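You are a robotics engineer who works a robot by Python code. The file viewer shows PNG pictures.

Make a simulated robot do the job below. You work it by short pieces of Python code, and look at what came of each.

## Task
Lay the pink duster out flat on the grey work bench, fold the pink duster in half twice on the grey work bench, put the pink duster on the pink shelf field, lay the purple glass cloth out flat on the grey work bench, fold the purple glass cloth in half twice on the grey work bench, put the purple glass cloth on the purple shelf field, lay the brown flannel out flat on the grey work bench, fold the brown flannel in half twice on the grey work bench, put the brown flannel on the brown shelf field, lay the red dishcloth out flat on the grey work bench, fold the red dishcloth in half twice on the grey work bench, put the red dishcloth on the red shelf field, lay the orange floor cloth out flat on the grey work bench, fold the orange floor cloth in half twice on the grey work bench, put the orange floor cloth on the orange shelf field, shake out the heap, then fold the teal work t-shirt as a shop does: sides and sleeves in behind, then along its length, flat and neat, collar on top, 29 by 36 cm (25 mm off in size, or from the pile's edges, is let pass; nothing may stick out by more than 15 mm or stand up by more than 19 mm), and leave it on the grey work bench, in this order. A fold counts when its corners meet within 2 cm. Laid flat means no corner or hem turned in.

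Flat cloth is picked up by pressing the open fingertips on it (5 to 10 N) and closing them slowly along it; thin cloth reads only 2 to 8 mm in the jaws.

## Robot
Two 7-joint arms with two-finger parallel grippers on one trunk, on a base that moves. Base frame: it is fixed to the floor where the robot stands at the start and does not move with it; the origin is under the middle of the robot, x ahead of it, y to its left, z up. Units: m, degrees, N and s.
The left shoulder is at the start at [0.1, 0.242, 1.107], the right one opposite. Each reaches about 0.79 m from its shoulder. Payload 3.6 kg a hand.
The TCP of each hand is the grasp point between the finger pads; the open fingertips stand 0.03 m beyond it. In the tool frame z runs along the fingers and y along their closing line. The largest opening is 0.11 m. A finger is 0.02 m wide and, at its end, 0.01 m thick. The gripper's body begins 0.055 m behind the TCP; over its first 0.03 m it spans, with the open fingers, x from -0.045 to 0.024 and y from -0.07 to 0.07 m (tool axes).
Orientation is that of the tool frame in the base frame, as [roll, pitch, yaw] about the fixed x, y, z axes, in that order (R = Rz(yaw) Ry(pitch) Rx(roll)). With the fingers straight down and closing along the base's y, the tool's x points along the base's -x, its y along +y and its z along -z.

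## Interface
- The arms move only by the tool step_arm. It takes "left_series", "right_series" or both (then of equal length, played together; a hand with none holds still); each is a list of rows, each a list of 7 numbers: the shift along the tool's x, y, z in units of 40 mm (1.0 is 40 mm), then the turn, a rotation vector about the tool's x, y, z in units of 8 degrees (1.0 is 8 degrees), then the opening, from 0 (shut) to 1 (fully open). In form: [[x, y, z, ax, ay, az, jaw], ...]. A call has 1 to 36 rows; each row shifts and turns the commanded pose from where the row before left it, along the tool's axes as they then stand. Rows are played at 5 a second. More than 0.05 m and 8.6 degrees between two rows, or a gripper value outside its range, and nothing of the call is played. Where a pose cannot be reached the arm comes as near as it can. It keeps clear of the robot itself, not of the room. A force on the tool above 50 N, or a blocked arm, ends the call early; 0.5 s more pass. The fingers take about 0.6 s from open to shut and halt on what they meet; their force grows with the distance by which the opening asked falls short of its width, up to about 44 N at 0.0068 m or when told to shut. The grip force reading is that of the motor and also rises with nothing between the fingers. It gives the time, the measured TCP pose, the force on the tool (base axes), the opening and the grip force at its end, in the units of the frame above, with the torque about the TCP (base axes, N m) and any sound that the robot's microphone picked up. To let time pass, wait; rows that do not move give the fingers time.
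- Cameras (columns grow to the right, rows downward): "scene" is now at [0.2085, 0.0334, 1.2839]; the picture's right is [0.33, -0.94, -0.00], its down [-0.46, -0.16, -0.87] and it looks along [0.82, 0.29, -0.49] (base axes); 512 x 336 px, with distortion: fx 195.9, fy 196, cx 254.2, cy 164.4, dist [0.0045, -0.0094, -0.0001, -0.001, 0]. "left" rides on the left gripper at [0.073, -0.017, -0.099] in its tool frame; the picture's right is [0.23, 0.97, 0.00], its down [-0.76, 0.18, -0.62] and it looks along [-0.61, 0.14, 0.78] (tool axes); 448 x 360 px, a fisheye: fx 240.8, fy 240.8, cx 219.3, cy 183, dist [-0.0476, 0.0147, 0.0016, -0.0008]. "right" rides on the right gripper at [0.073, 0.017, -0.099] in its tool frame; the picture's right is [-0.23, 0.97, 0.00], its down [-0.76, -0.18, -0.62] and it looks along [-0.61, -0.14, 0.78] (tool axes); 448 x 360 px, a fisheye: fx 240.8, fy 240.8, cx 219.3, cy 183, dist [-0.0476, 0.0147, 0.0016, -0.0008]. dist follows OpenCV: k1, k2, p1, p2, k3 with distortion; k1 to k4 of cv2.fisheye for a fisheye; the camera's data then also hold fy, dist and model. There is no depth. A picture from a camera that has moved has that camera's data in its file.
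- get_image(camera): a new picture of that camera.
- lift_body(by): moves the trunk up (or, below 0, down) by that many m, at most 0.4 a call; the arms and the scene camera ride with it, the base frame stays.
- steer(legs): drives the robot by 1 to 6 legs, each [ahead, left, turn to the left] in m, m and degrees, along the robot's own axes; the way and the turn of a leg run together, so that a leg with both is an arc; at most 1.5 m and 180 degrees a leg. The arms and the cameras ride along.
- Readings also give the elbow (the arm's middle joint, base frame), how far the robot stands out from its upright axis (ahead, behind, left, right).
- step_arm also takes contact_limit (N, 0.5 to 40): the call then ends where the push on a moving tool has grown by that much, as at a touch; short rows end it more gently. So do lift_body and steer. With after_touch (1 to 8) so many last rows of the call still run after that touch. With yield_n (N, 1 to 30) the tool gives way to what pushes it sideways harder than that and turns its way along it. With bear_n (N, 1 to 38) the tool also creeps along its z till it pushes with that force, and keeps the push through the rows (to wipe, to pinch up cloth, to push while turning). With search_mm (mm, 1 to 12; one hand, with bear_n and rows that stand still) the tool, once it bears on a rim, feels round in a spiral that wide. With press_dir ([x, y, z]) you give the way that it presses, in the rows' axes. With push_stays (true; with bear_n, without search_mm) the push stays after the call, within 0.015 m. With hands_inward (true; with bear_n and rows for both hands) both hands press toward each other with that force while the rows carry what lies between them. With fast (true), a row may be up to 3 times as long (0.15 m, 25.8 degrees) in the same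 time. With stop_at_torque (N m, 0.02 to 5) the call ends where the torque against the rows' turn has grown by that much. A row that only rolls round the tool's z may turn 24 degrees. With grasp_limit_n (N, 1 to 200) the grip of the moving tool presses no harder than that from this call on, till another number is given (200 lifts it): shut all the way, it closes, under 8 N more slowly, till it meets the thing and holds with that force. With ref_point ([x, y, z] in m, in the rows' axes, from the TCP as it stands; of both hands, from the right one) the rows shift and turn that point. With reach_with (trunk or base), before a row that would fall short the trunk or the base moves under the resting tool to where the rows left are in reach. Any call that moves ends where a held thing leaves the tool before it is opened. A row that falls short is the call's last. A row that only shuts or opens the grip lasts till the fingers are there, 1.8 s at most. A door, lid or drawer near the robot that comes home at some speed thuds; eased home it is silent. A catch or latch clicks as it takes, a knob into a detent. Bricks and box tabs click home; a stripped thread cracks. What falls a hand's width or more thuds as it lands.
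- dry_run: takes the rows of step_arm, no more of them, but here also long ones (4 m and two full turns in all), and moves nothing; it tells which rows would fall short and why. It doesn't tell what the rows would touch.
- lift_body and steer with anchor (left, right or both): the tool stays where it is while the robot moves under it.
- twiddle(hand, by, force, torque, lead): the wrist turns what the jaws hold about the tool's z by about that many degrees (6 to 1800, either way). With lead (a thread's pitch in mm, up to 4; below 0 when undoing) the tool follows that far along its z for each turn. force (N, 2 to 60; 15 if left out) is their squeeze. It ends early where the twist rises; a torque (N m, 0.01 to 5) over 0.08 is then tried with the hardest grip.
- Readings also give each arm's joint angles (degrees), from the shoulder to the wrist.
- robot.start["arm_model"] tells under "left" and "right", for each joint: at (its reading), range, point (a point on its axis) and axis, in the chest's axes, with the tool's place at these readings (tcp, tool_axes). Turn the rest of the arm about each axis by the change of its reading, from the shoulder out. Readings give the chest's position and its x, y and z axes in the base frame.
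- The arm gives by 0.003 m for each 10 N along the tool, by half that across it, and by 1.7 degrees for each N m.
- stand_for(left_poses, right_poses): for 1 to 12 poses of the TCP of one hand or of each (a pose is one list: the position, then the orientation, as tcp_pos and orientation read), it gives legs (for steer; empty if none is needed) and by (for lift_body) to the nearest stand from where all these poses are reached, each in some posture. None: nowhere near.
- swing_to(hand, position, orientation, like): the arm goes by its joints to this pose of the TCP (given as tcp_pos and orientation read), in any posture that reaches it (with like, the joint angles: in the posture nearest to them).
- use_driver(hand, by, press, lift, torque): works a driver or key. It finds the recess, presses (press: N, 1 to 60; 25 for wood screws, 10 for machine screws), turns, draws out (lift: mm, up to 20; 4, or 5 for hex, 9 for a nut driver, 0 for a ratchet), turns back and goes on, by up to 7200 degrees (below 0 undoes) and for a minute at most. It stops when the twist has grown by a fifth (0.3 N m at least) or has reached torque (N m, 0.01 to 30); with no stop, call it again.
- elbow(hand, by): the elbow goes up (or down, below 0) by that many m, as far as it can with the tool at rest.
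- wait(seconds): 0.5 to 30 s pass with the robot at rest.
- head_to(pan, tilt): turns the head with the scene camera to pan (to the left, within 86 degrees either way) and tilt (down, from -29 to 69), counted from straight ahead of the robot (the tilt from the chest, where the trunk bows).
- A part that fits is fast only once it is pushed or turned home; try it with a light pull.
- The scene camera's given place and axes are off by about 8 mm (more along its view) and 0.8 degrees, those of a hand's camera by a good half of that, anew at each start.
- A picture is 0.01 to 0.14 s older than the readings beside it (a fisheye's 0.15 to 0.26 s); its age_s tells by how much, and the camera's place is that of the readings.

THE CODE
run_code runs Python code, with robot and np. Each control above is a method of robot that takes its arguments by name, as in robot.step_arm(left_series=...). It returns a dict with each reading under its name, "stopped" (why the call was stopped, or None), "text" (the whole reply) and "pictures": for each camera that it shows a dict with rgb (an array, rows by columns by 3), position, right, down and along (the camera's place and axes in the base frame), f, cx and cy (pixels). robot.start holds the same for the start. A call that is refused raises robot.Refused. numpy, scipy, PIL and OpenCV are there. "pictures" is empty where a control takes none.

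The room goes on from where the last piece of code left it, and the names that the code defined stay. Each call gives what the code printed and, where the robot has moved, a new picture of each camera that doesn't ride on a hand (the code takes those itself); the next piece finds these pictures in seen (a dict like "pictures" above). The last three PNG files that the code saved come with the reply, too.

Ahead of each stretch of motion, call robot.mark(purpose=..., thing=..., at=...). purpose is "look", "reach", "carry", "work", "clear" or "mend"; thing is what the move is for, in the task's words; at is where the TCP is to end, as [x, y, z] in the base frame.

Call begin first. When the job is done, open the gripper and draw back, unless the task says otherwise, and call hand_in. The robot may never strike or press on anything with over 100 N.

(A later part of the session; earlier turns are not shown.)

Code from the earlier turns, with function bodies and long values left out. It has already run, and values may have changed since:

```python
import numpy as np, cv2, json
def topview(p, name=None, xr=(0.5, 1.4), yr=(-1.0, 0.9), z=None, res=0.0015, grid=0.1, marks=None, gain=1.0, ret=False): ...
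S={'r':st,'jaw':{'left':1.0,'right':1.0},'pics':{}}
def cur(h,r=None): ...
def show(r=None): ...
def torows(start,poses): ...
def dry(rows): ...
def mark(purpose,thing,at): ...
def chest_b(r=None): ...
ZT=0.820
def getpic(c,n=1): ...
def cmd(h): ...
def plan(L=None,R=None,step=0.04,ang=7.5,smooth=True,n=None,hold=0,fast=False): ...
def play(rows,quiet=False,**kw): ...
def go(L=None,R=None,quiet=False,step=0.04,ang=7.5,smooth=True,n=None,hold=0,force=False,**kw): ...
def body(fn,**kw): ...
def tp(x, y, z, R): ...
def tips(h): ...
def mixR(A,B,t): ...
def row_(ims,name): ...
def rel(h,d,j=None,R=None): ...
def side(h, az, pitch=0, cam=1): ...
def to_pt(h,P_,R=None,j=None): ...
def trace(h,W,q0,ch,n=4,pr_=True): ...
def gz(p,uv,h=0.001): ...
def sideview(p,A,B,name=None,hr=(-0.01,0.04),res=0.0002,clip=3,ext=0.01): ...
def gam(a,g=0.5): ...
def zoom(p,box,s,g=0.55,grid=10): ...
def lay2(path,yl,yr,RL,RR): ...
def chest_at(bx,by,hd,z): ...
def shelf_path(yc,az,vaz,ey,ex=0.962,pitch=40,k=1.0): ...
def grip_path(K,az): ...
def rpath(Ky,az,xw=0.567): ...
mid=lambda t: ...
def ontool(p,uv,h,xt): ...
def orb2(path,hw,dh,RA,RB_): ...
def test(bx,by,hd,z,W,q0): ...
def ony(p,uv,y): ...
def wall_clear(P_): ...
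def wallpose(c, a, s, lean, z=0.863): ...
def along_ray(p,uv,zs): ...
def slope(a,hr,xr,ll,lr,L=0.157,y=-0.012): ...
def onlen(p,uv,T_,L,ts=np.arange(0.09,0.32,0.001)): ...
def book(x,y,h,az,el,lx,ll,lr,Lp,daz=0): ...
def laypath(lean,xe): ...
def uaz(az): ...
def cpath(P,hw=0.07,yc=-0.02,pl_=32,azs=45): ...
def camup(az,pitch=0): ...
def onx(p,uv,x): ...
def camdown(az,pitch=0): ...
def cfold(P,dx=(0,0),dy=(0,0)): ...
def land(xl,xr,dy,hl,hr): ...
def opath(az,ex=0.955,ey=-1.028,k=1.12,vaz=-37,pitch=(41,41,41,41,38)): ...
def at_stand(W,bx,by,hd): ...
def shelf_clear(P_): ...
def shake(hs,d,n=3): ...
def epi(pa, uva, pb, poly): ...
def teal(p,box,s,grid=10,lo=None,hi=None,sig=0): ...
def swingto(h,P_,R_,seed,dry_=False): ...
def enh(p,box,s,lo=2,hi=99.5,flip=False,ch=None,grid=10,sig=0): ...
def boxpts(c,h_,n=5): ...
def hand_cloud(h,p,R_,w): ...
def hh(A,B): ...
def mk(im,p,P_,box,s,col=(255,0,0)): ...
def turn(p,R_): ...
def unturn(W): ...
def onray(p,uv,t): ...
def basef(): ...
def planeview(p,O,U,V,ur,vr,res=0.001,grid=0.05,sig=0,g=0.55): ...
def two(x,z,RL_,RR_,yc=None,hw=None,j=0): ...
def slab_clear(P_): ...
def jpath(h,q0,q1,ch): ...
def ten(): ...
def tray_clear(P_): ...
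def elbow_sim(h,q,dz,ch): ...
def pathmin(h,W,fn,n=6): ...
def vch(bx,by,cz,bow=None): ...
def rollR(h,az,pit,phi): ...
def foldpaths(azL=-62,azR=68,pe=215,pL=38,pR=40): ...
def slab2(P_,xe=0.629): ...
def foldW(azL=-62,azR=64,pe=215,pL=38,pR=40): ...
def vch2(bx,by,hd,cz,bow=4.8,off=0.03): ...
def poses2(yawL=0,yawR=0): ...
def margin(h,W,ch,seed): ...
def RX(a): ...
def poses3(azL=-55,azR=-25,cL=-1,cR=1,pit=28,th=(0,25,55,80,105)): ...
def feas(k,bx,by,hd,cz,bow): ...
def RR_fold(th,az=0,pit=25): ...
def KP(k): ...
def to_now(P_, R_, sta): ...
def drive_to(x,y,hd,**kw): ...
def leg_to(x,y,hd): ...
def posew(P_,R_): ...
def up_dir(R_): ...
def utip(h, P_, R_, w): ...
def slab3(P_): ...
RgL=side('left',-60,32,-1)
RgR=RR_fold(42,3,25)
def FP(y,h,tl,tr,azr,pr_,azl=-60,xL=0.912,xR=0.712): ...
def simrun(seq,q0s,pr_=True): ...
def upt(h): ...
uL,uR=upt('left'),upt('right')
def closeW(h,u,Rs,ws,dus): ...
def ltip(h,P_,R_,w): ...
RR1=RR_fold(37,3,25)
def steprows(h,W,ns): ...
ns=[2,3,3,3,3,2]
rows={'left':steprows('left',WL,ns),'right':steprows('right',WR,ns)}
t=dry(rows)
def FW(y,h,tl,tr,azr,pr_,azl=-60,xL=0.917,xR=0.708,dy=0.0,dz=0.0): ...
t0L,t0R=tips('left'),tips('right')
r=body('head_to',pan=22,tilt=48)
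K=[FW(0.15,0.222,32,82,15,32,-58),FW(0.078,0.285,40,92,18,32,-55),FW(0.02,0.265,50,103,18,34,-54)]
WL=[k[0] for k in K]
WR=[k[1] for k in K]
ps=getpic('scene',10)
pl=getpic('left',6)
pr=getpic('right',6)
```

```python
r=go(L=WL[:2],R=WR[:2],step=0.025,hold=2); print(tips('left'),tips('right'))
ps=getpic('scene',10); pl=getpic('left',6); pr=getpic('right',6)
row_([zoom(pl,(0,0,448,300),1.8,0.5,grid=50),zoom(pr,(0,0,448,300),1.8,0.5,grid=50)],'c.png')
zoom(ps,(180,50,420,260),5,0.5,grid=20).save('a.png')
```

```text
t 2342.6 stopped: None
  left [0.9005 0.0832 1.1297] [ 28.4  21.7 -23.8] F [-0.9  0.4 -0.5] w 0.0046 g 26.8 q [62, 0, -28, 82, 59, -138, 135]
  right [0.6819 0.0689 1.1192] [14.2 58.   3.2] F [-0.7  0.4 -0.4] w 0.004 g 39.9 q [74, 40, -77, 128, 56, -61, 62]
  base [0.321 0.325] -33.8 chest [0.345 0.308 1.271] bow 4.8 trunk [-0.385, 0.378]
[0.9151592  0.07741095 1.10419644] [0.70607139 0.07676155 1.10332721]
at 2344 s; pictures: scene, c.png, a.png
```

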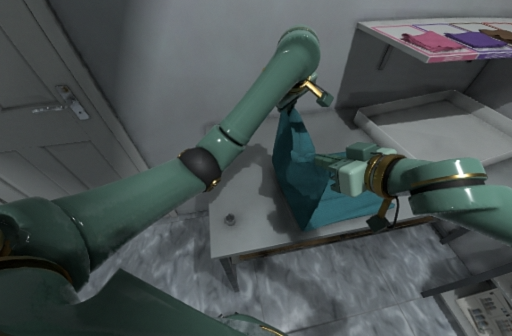

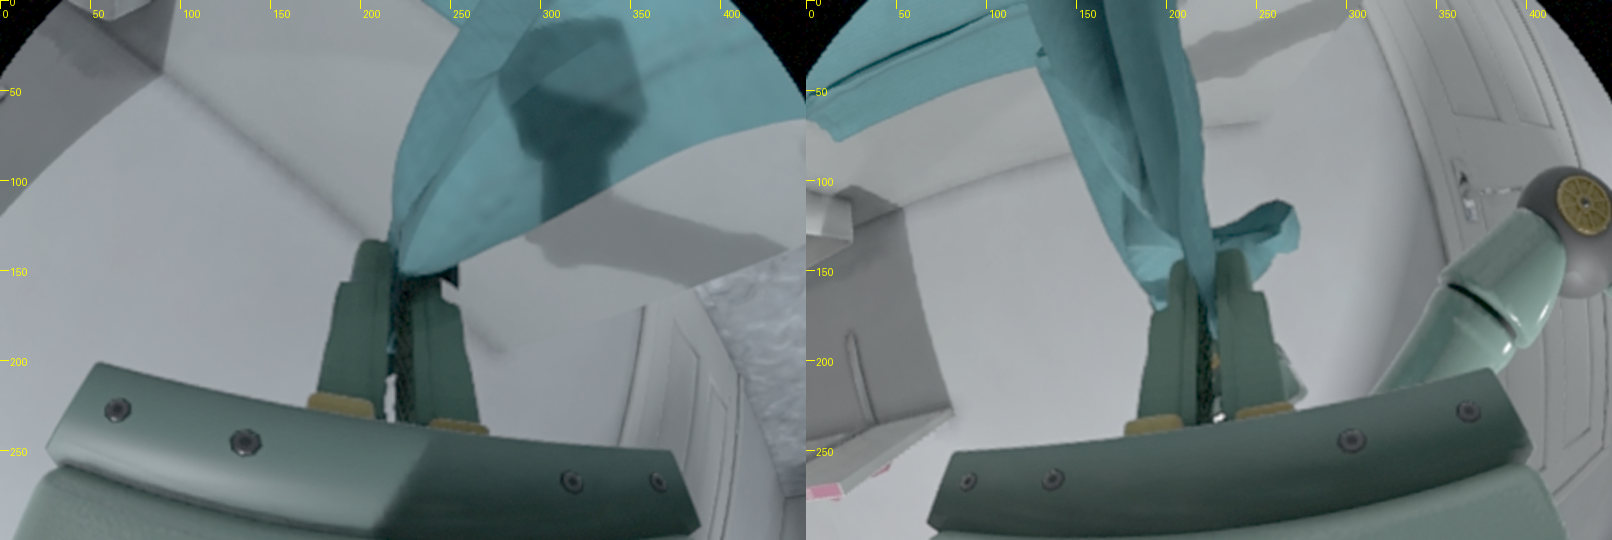

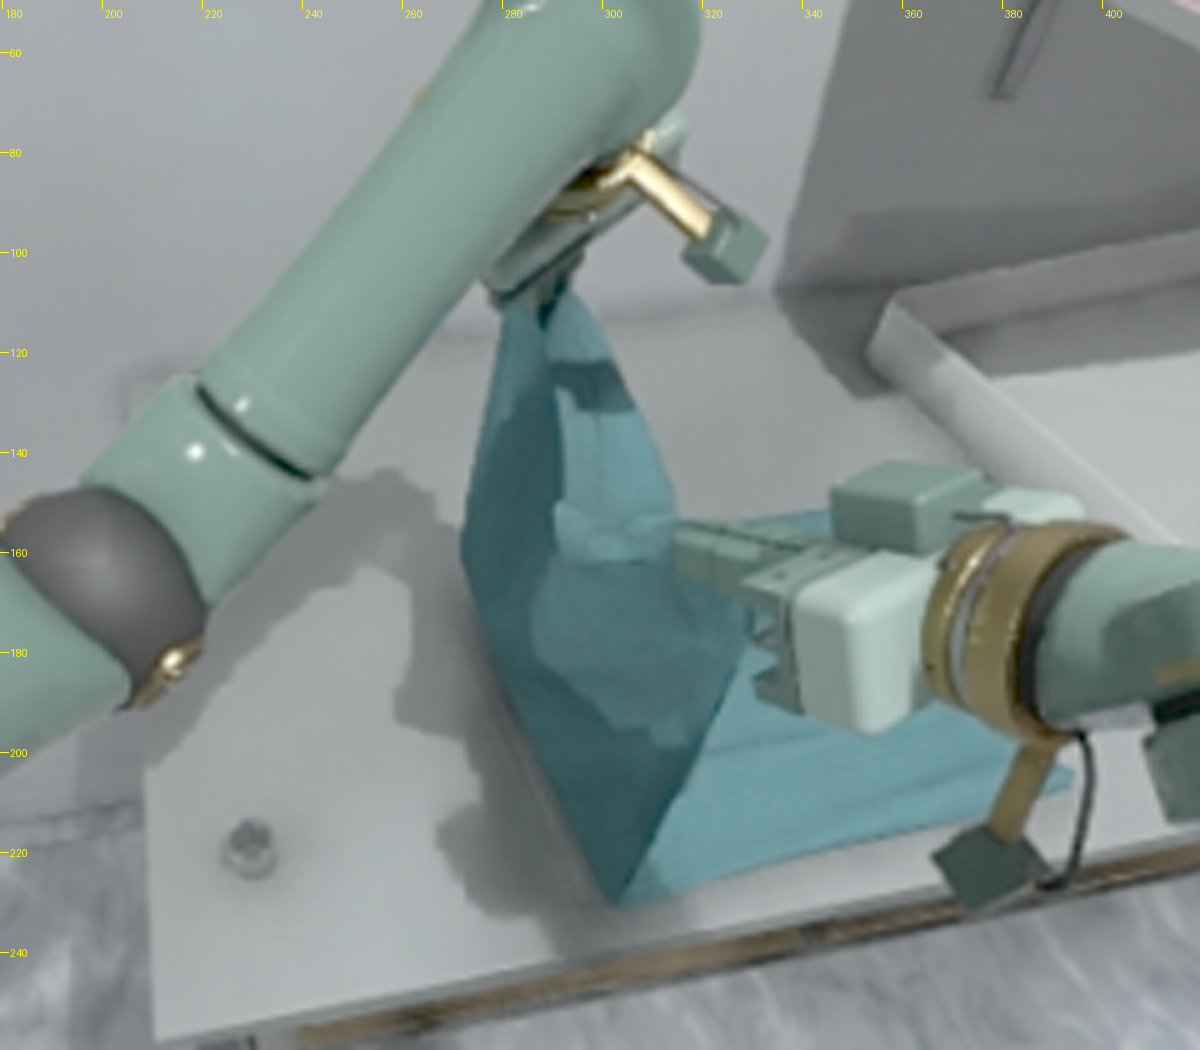

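```python
print('liftoff',gz(ps,[(303,231),(272,158),(285,190)],0.008).round(3),'hem',gz(ps,[(394,205)],0.005).round(3))
def RLf(beta,gam):
    # left jaws: finger axis in the cloth plane, gam from the cloth's length toward +x; the plane tilted beta past upright
    z=np.array([np.sin(np.radians(gam)),np.cos(np.radians(gam))*np.sin(np.radians(beta)),-np.cos(np.radians(gam))*np.cos(np.radians(beta))])
    n=np.array([0,np.cos(np.radians(beta)),np.sin(np.radians(beta))]); Rc_=cur('left')[1]
    y=n*np.sign(n@Rc_[:,1]); return np.stack([np.cross(y,z),y,z],1)
print(cur('left')[1].round(2),RLf(-15,30).round(2))
def FP2(y,h,be,ga,tr,azr,pr_,xL=0.917,xR=0.708):
    a=RLf(be,ga); b=RR_fold(tr,azr,pr_); return (tp(xL,y,ZT+h,a),a),(tp(xR,y,ZT+h,b),b)
sB=(0.321,0.325,-33.8); sC=(0.32,0.13,-38); sD=(0.335,-0.02,-42)
k3=FP2(0.02,0.25,-8,38,100,22,38); k4=FP2(-0.10,0.145,15,42,118,22,42); k5=FP2(-0.228,0.02,38,42,135,15,42)
q0s={h:np.array(S['r'][h+'_joint angles']) for h in('left','right')}
_=simrun([(sB,cur('left'),cur('right')),(sB,*k3),(sC,*k3),(sC,*k4),(sD,*k4),(sD,*k5)],q0s)
for k,s in((k3,sC),(k4,sD)): print((k[1][0]-0.24*k[1][1][:,2]-[s[0],s[1],0]).round(3))
print(slab2(hand_cloud('right',*k5[1],0.005)),slab2(hand_cloud('left',*k5[0],0.005)),tray_clear(hand_cloud('right',*k5[1],0.005)),tray_clear(hand_cloud('left',*k5[0],0.005)))
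```

```text
liftoff [[0.659 0.083 0.828]
 [0.983 0.093 0.828]
 [0.818 0.09  0.828]] hem [[ 0.681 -0.258  0.825]]
[[-0.82 -0.3   0.49]
 [-0.44  0.88 -0.19]
 [-0.37 -0.37 -0.85]] [[-0.87  0.    0.5 ]
 [-0.13  0.97 -0.22]
 [-0.48 -0.26 -0.84]]
[  0.32   0.32 -33.8 ] [0.08 1.1 ] [62, 0, -28, 82, 59, -138, 135] e0.000 [74, 40, -77, 128, 56, -61, 62] e0.000 gap 0.0894
[  0.32   0.32 -33.8 ] [0.02 1.07] [69, -2, -47, 65, 48, -119, 115] e0.000 [76, 46, -80, 119, 72, -51, 47] e0.000 gap 0.0635
[  0.32   0.13 -38.  ] [0.02 1.07] [41, 22, -22, 116, 70, -153, 124] e0.000 [73, 12, -85, 121, 55, -77, 83] e0.000 gap 0.0635
[  0.32   0.13 -38.  ] [-0.1   0.96] [58, 7, -54, 70, 47, -131, 117] e0.000 [64, 29, -85, 111, 54, -55, 73] e0.000 gap 0.0543
[ 3.4e-01 -2.0e-02 -4.2e+01] [-0.1   0.96] [31, 29, -35, 111, 58, -154, 125] e0.000 [56, 5, -89, 111, 43, -75, 91] e0.000 gap 0.0543
[ 3.4e-01 -2.0e-02 -4.2e+01] [-0.23  0.84] [58, -4, -71, 30, 42, -114, 108] e0.000 [46, 19, -85, 96, 30, -47, 91] e0.000 gap 0.0535
[ 0.191 -0.19   1.236]
[ 0.187 -0.155  1.146]
0.0082 0.007 0.1442 0.0498
at 2344 s; pictures: none, as the robot has not moved
```

```python
def FW2(y,h,be,ga,tr,azr,pr_,xL=0.917,xR=0.708,dy=0.0):
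    return to_pt('left',(xL,y,ZT+h),RLf(be,ga),0),to_pt('right',(xR,y+dy,ZT+h),RR_fold(tr,azr,pr_),0)
K=[FW2(0.015,0.25,-8,37,100,22,38)]
r=go(L=[k[0] for k in K],R=[k[1] for k in K],step=0.02,hold=1,quiet=True)
t0L,t0R=tips('left'),tips('right')
r=body('steer',legs=[leg_to(*sC)],anchor='both'); show(r)
print(tips('left')-t0L,tips('right')-t0R)
r=body('head_to',pan=20,tilt=50)
K=[FW2(-0.10,0.15,15,41,118,22,42)]
print(dry(plan([k[0] for k in K],[k[1] for k in K],step=0.02)))
ps=getpic('scene',10); pl=getpic('left',6); pr=getpic('right',6)
row_([zoom(pl,(0,0,448,300),1.8,0.5,grid=50),zoom(pr,(0,0,448,300),1.8,0.5,grid=50)],'c.png')
zoom(ps,(160,50,400,260),5,0.5,grid=20).save('a.png')
```

```text
t 2350.5 stopped: None
  left [0.8961 0.0242 1.0956] [  6.2  36.6 -10.3] F [ 0.3 -0.1 -1.1] w 0.0045 g 26.4 q [42, 22, -22, 114, 71, -153, 124]
  right [0.6838 0.011  1.091 ] [ 5.9 51.  12.3] F [ 0.2 -0.1 -1. ] w 0.004 g 40.1 q [73, 12, -84, 121, 56, -78, 83]
  base [0.317 0.132] -38.3 chest [0.34  0.117 1.272] bow 4.7 trunk [-0.385, 0.378]
[-0.00454384  0.00420072  0.00072222] [-0.00212404  0.00310223  0.00181336]
every row is in reach
at 2352 s; pictures: scene, c.png, a.png
```

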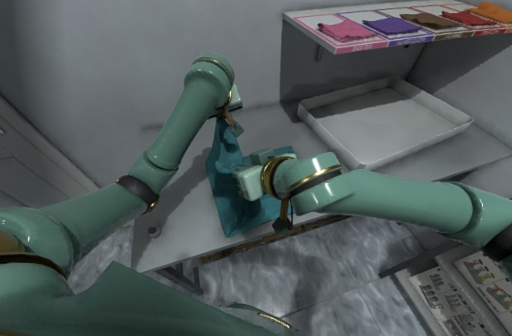

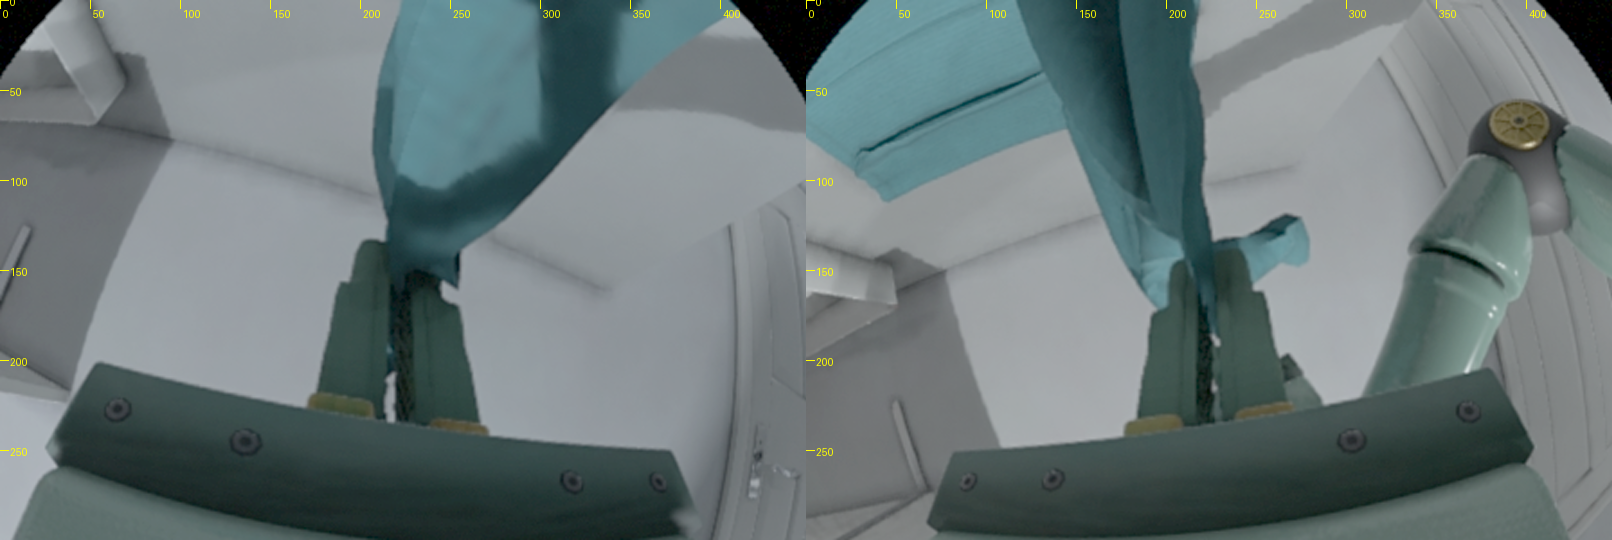

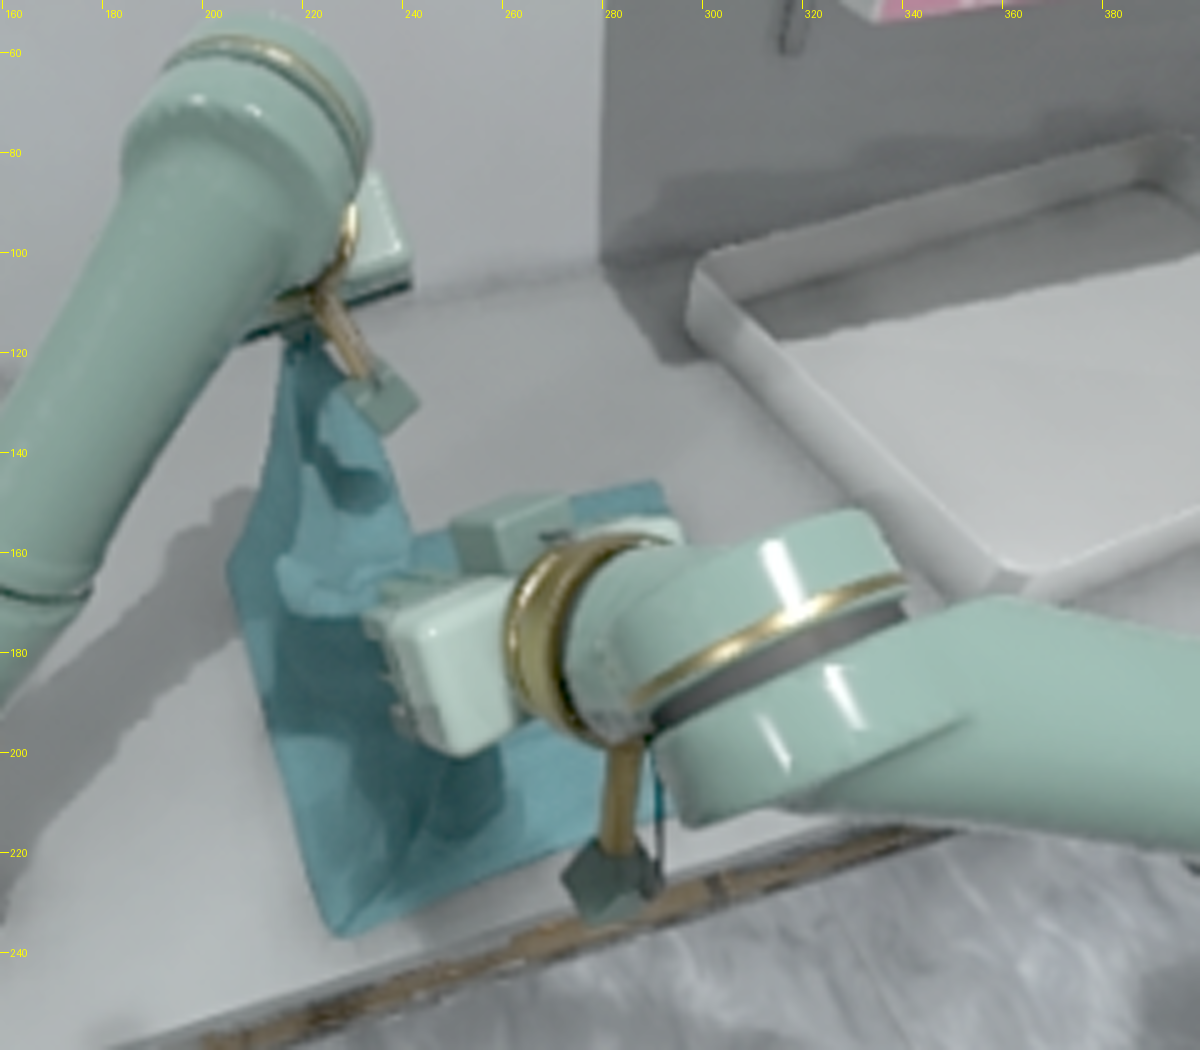

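```python
K=[FW2(-0.10,0.15,18,41,122,22,42)]
r=go(L=[k[0] for k in K],R=[k[1] for k in K],step=0.02,hold=1,quiet=True)
ps=getpic('scene',6); pr=getpic('right',6)
zoom(ps,(160,80,400,260),5,0.5,grid=20).save('b.png')
t0L,t0R=tips('left'),tips('right')
r=body('steer',legs=[leg_to(0.335,-0.035,-42)],anchor='both'); show(r)
print(tips('left')-t0L,tips('right')-t0R)
r=body('head_to',pan=25,tilt=52)
K=[FW2(-0.17,0.09,30,42,132,18,42),FW2(-0.232,0.025,40,42,140,15,42)]
print(dry(plan([k[0] for k in K],[k[1] for k in K],step=0.02)))
ps=getpic('scene',10); pl=getpic('left',6); pr=getpic('right',6)
row_([zoom(pl,(0,0,448,300),1.8,0.5,grid=50),zoom(pr,(0,0,448,300),1.8,0.5,grid=50)],'c.png')
zoom(ps,(120,80,360,260),5,0.5,grid=20).save('a.png')
```

```text
t 2358.9 stopped: None
  left [ 0.8991 -0.1071  0.9903] [-15.1  38.8  23.4] F [-0.5  0.3 -0.2] w 0.0045 g 26.1 q [29, 26, -31, 112, 59, -160, 123]
  right [ 0.6898 -0.1087  0.9898] [-21.3  39.   30.3] F [-0.9 -0.3 -0.2] w 0.004 g 39.9 q [54, 3, -87, 111, 43, -78, 96]
  base [ 0.338 -0.033] -41.8 chest [ 0.36  -0.051  1.272] bow 4.7 trunk [-0.385, 0.378]
[ 0.00180536  0.0012887  -0.00038618] [ 1.61835310e-03 -6.27494378e-04  9.19896844e-05]
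every row is in reach
at 2360 s; pictures: scene, b.png, c.png, a.png
```

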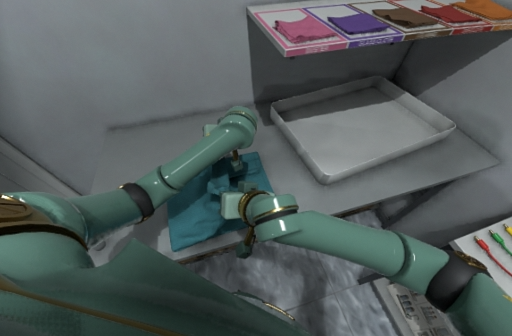

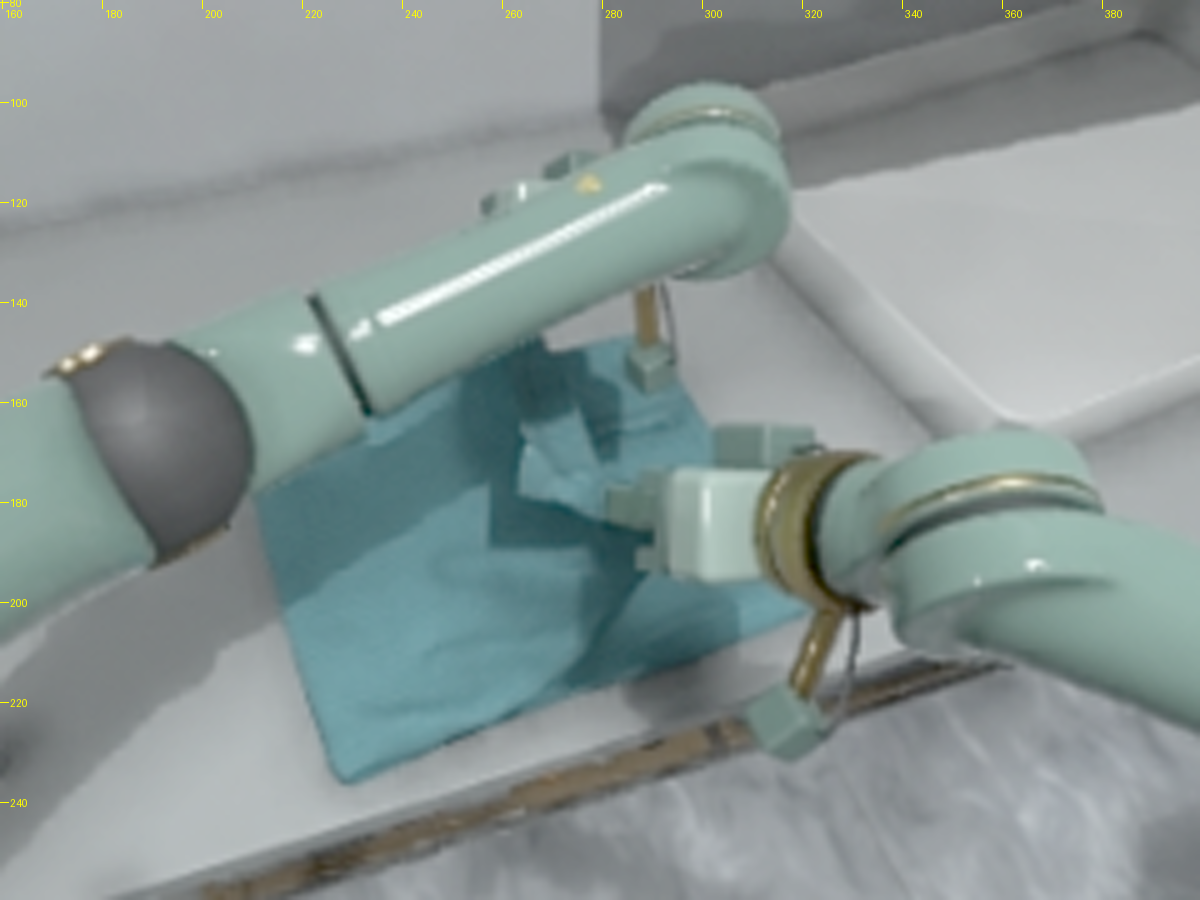

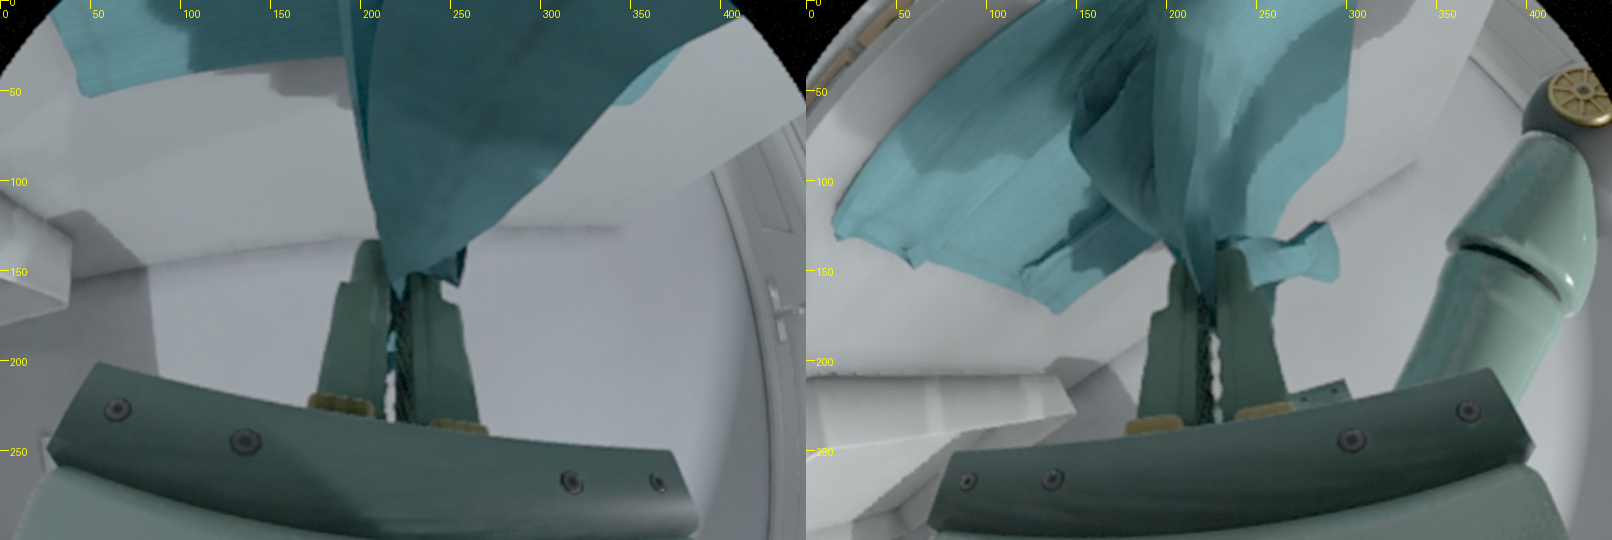

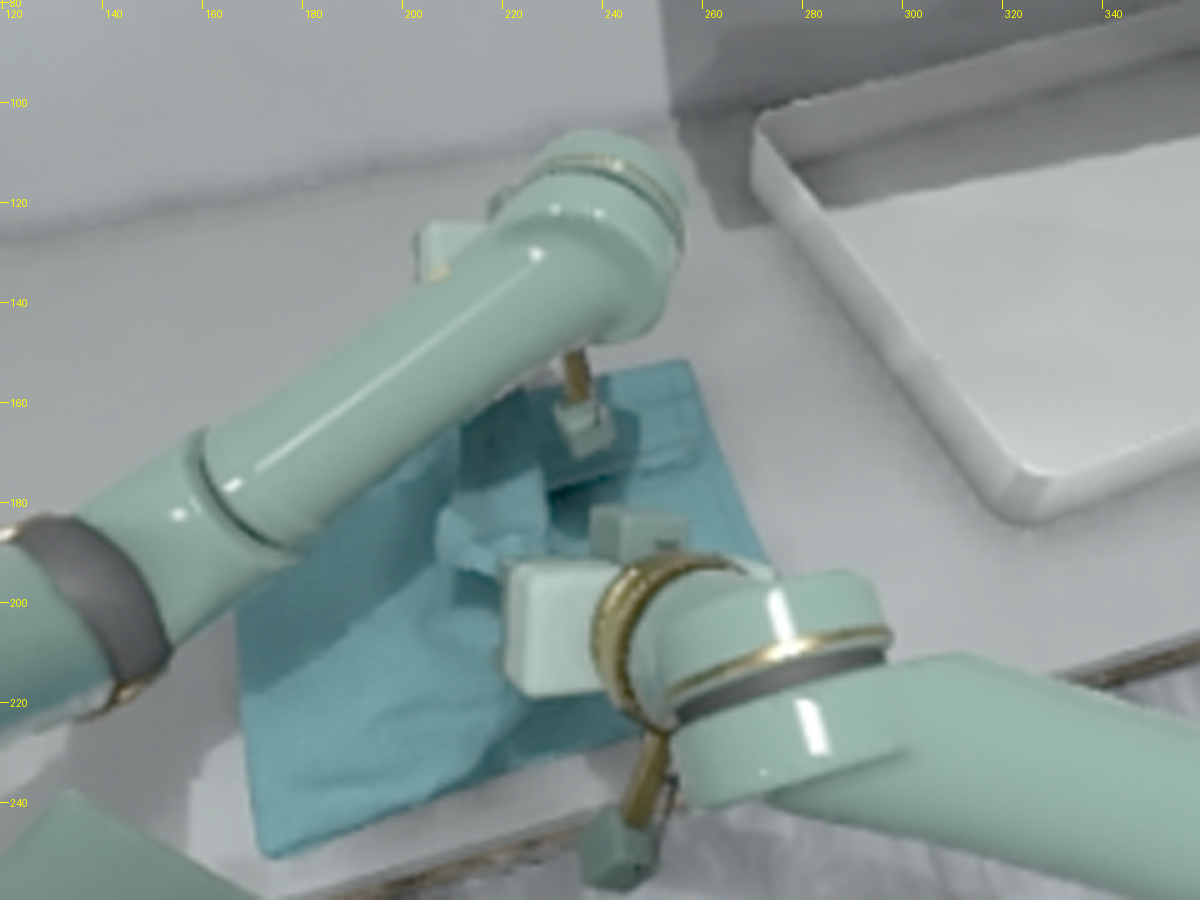

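```python
K=[FW2(-0.17,0.09,32,40,134,18,42),FW2(-0.232,0.028,44,38,145,15,42)]
WL=[k[0] for k in K]; WR=[k[1] for k in K]
print(pathmin('left',WL,slab2),pathmin('right',WR,slab2),pathmin('left',WL,tray_clear),hh(WL[-1],WR[-1]))
t=dry(plan(WL,WR,step=0.018)); print(t)
if 'every row' not in t:
    K=[FW2(-0.17,0.09,30,42,134,18,42),FW2(-0.232,0.028,40,42,145,15,42)]; WL=[k[0] for k in K]; WR=[k[1] for k in K]
r=go(L=WL,R=WR,step=0.018,hold=2); print(tips('left'),tips('right'))
ps=getpic('scene',10); pl=getpic('left',6); pr=getpic('right',6)
row_([zoom(pl,(0,0,448,300),1.8,0.5,grid=50),zoom(pr,(0,0,448,300),1.8,0.5,grid=50)],'c.png')
zoom(ps,(120,100,360,280),5,0.5,grid=20).save('a.png')
topview(ps,'b.png',xr=(0.58,1.05),yr=(-0.45,0.2),res=0.0006,grid=0.05,gain=1.4,z=ZT+0.008)
```

```text
[0.0792, 0.0166] [0.0795, 0.0177] [0.1413, 0.0365] 0.0618
left hand would fall short: row 11 (row 11: the arm is stretched; short by 0.004 m and 0.0 degrees; the last pose is in reach with the trunk moved by -0.1 m; with reach_with the robot looks for a place from which the rows are in reach)
t 2362.8 stopped: None
  left [ 0.8955 -0.2476  0.8667] [-29.9  30.8  48.1] F [-0.7  0.1  0. ] w 0.0045 g 26.3 q [56, -2, -68, 37, 42, -122, 110]
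  right [ 0.6863 -0.2368  0.8676] [-49.6  25.2  42. ] F [0.1 0.6 1.6] w 0.004 g 40.2 q [42, 19, -82, 99, 31, -51, 99]
  base [ 0.338 -0.033] -41.8 chest [ 0.36  -0.051  1.272] bow 4.7 trunk [-0.385, 0.378]
[ 0.91547744 -0.23336213  0.84949076] [ 0.70774308 -0.23098556  0.84742747]
at 2364 s; pictures: scene, c.png, a.png, b.png
```

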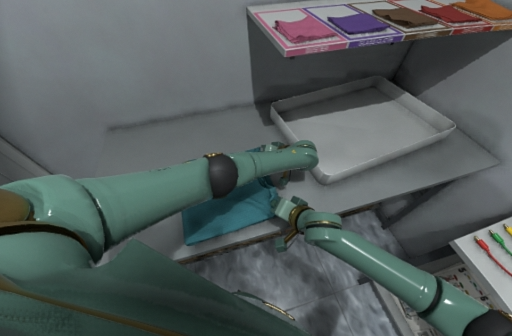

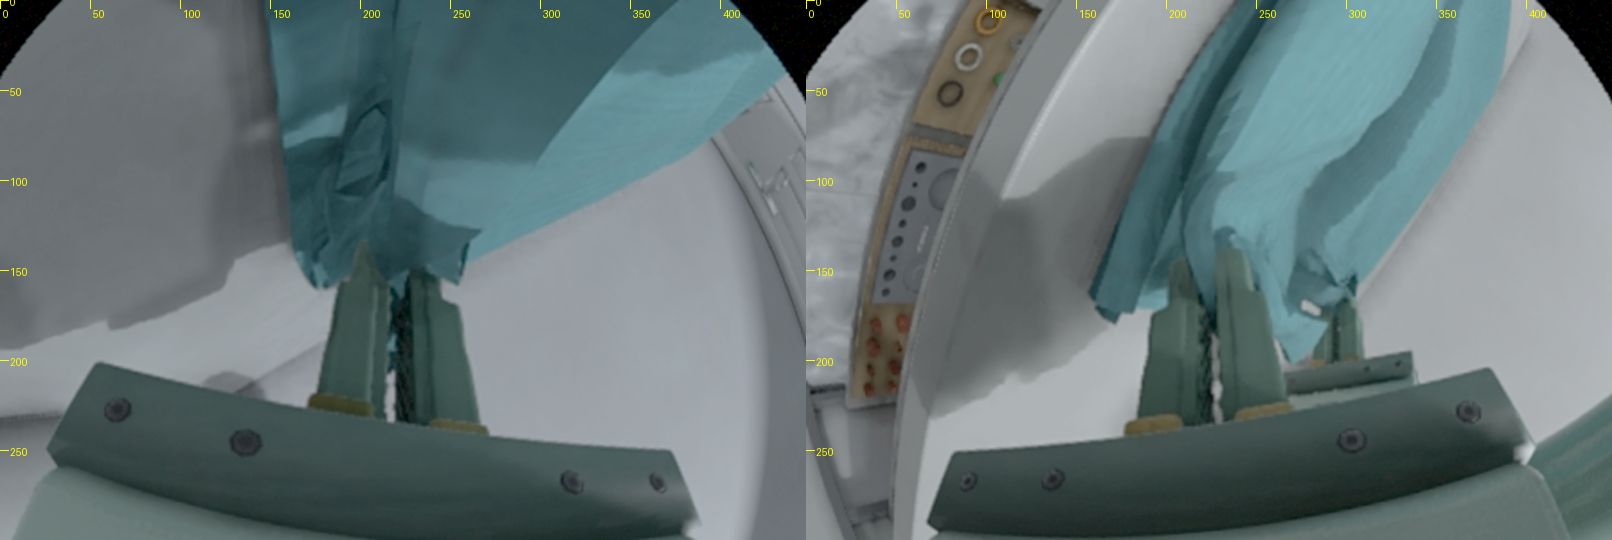

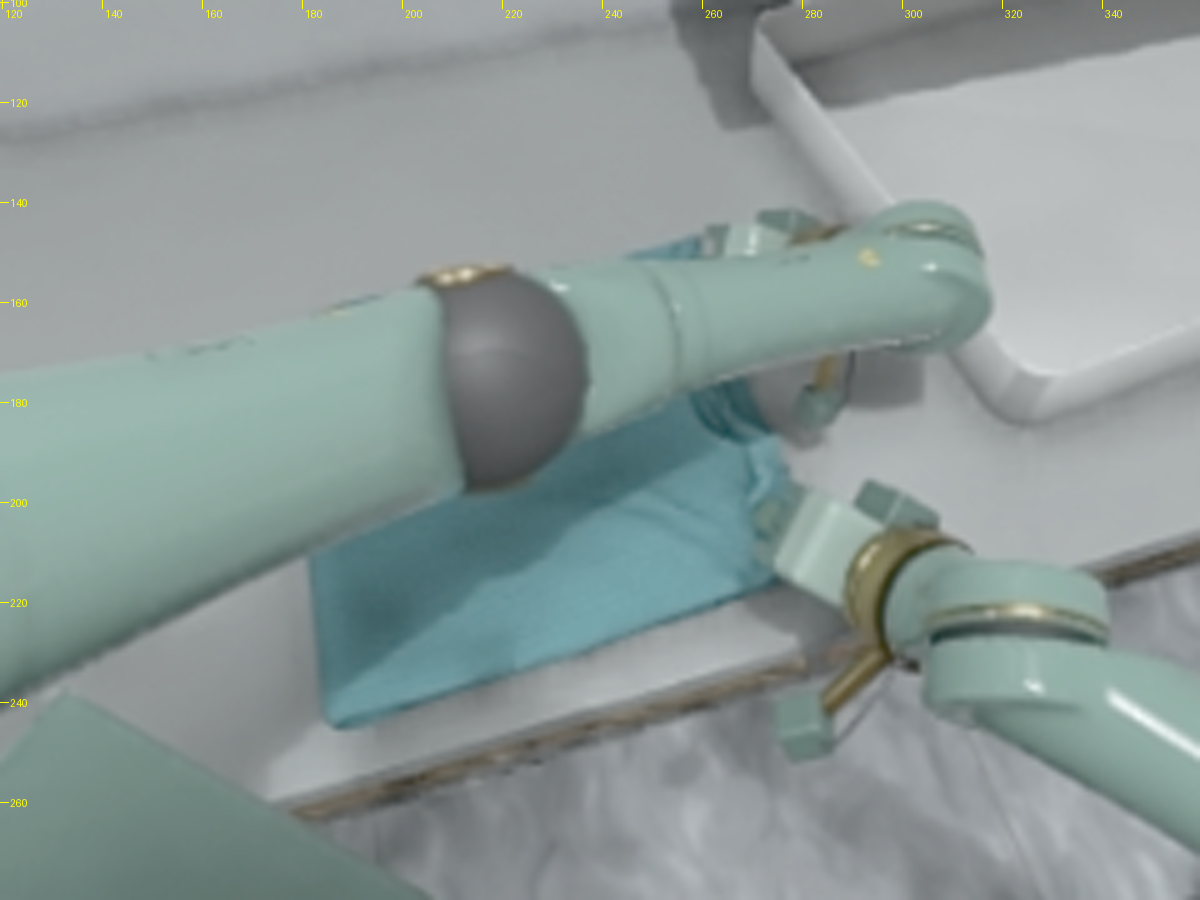

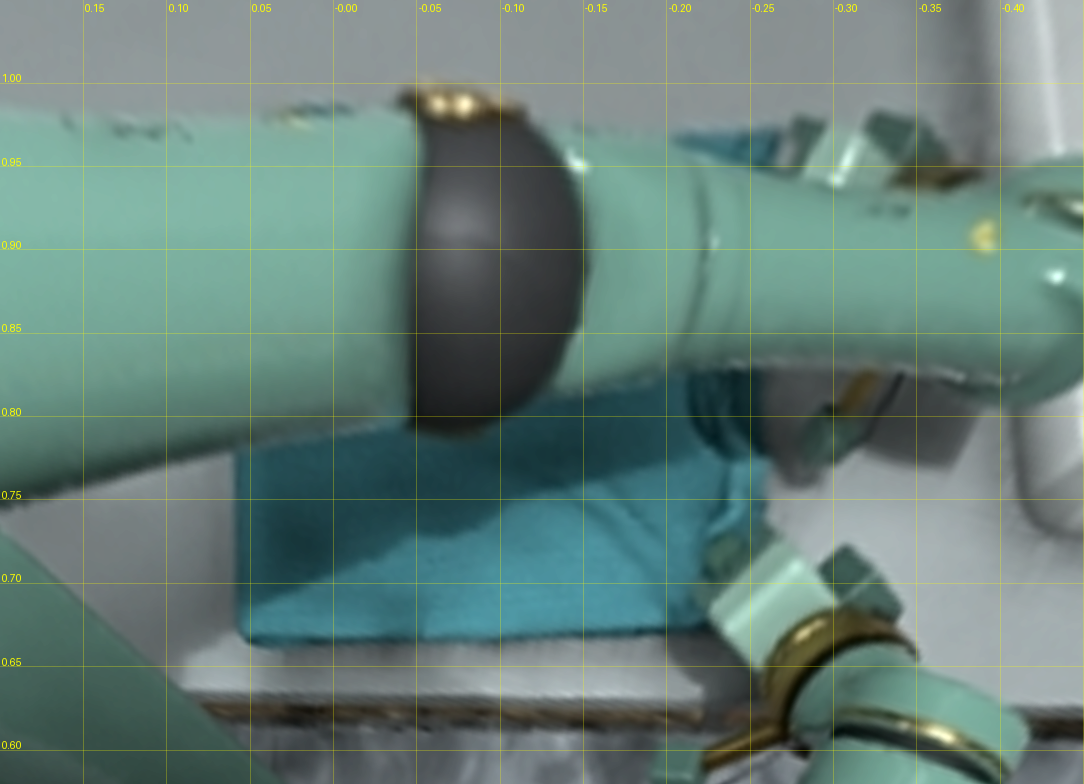

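```python
ps_e1=ps
r=go(L=[rel('left',[0,0,0.045])],R=[rel('right',[0,0,0.045])],n=4,quiet=True)
r=body('steer',legs=[leg_to(0.340,-0.066,-41.8)]); print(tips('left'),tips('right'))
K=[FW2(-0.266,0.022,42,42,150,15,42,dy=0.0)]
WL=[k[0] for k in K]; WR=[k[1] for k in K]
print(pathmin('left',WL,slab2),pathmin('right',WR,slab2),pathmin('left',WL,tray_clear),pathmin('right',WR,tray_clear))
t=dry(plan(WL,WR,step=0.015)); print(t)
if 'every row' in t:
    r=go(L=WL,R=WR,step=0.015,hold=2); print(tips('left'),tips('right'))
ps=getpic('scene',10); pl=getpic('left',6); pr=getpic('right',6)
row_([zoom(pl,(0,0,448,300),1.8,0.5,grid=50),zoom(pr,(0,0,448,300),1.8,0.5,grid=50)],'c.png')
topview(ps,'b.png',xr=(0.58,1.05),yr=(-0.45,0.2),res=0.0006,grid=0.05,gain=1.4,z=ZT+0.008)
```

```text
[ 0.91952324 -0.26529821  0.89422508] [ 0.71027427 -0.26323935  0.89352747]
[0.0102] [0.0118] [0.0081] [0.1202]
every row is in reach
t 2368.5 stopped: None
  left [ 0.8961 -0.2818  0.8585] [-31.2  29.9  50.3] F [-0.3  0.8  1.8] w 0.0045 g 27.0 q [57, -7, -69, 25, 38, -115, 106]
  right [ 0.6865 -0.272   0.8623] [-53.9  22.   44.2] F [0.8 0.5 1.2] w 0.004 g 39.6 q [40, 19, -80, 98, 30, -50, 101]
  base [ 0.339 -0.067] -41.9 chest [ 0.362 -0.086  1.272] bow 4.7 trunk [-0.386, 0.377]
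[ 0.91627629 -0.26701816  0.84188763] [ 0.70816044 -0.2661936   0.84235876]
at 2369 s; pictures: scene, c.png, b.png
```

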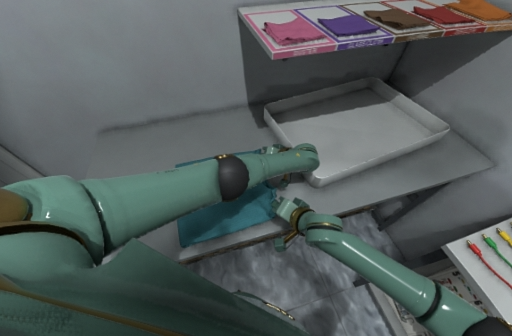

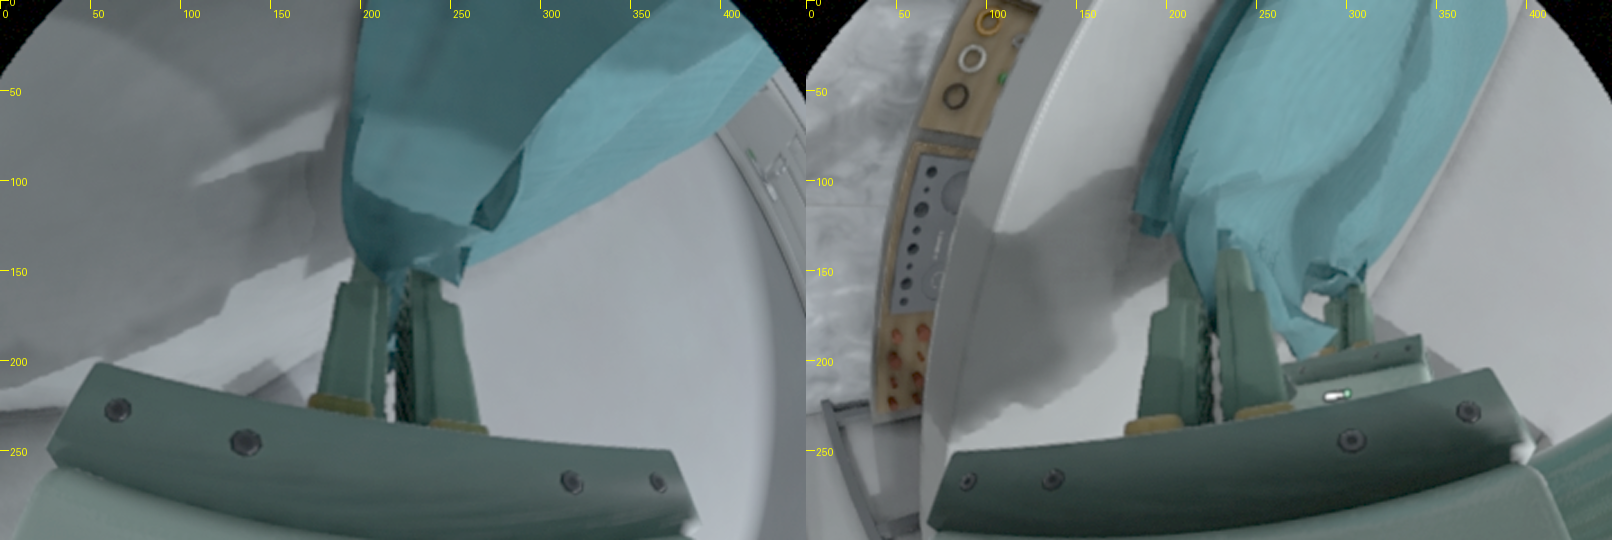

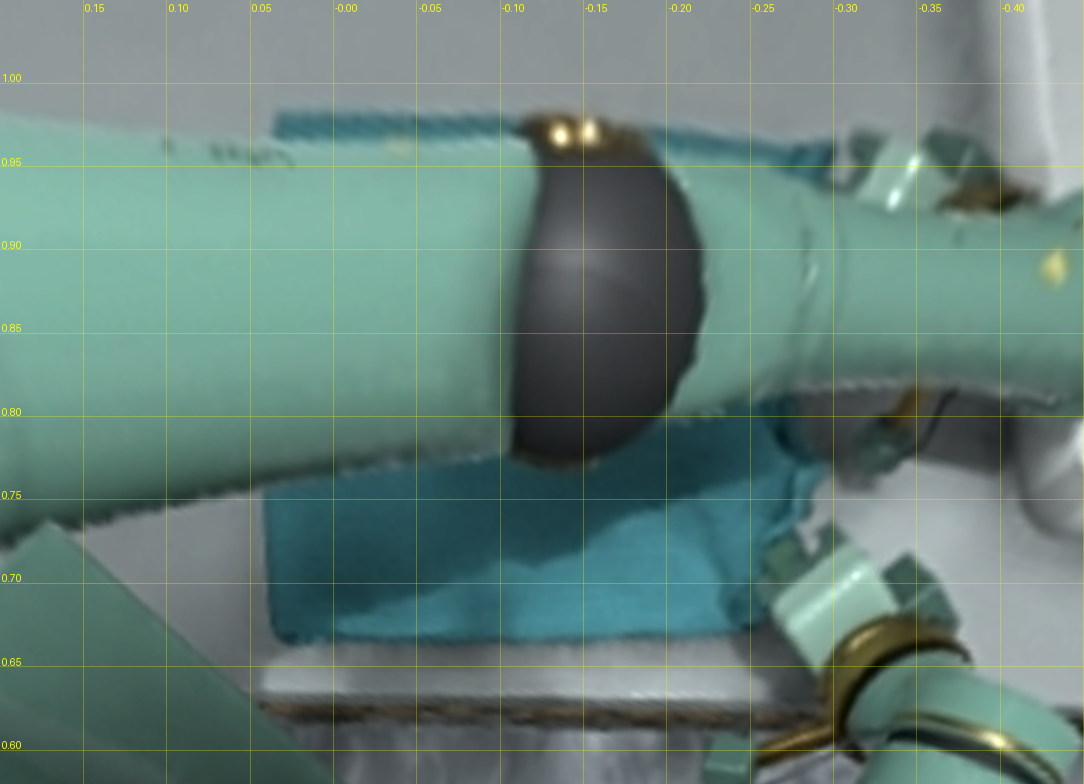

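```python
tL,tR=tips('left'),tips('right')
WL=[to_pt('left',tL+[0,0,0.002],RLf(38,42),0.13),to_pt('left',tL+[0,-0.018,0.012],RLf(26,42),0.16),to_pt('left',tL+[-0.002,-0.038,0.03],RLf(18,42),0.18),to_pt('left',tL+[-0.01,-0.045,0.075],RLf(10,42),0.18)]
WR=[to_pt('right',tR+[0,0,0.002],RR_fold(148,15,42),0.13),to_pt('right',tR+[-0.01,-0.02,0.006],RR_fold(145,15,42),0.16),to_pt('right',tR+[-0.025,-0.042,0.016],RR_fold(140,15,42),0.18),to_pt('right',tR+[-0.04,-0.065,0.06],RR_fold(130,15,42),0.18)]
print(pathmin('left',WL,slab2),pathmin('right',WR,slab2),pathmin('left',WL,tray_clear),pathmin('right',WR,tray_clear),[hh(a,b) for a,b in zip(WL,WR)])
print(dry(plan(WL,WR,step=0.015)))
```

```text
[0.0081, 0.0081, 0.0197, 0.0394] [0.0094, 0.0094, 0.0124, 0.022] [0.0081, 0.0154, 0.0226, 0.0236] [0.1202, 0.1128, 0.1066, 0.0955] [0.0501, 0.058, 0.0716, 0.0776]
every row is in reach
at 2369 s; pictures: scene
```

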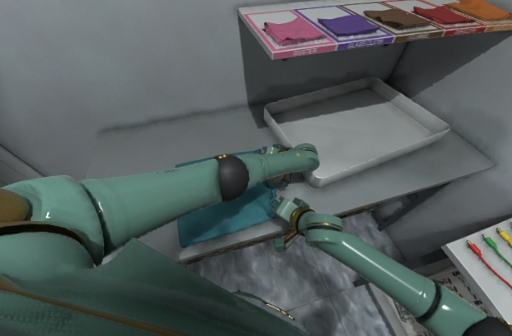

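```python
mark('clear','teal work t-shirt',WR[-1][0])
r=go(L=WL[:1],R=WR[:1],n=3,smooth=False,quiet=True)
r=go(L=WL[1:],R=WR[1:],step=0.013,ang=5,hold=1); print(tips('left'),tips('right'))
ps=getpic('scene',10); pl=getpic('left',6); pr=getpic('right',6)
row_([zoom(pl,(0,0,448,300),1.8,0.5,grid=50),zoom(pr,(0,0,448,300),1.8,0.5,grid=50)],'c.png')
topview(ps,'b.png',xr=(0.58,1.05),yr=(-0.45,0.2),res=0.0006,grid=0.05,gain=1.4,z=ZT+0.008)
```

```text
t 2372.6 stopped: None
  left [ 0.887  -0.3177  0.9405] [-9.  41.2 13.5] F [-0.1 -1.2 -0.3] w 0.0202 g 0.1 q [51, 10, -55, 74, 44, -127, 123]
  right [ 0.6448 -0.3388  0.9231] [-36.3  34.7  35.5] F [0.6 0.3 0. ] w 0.0202 g 0.0 q [54, 34, -86, 113, 39, -49, 87]
  base [ 0.339 -0.067] -41.9 chest [ 0.362 -0.086  1.272] bow 4.7 trunk [-0.386, 0.377]
[ 0.90711749 -0.31374933  0.91855123] [ 0.66630246 -0.3329751   0.90302039]
at 2373 s; pictures: scene, c.png, b.png
```

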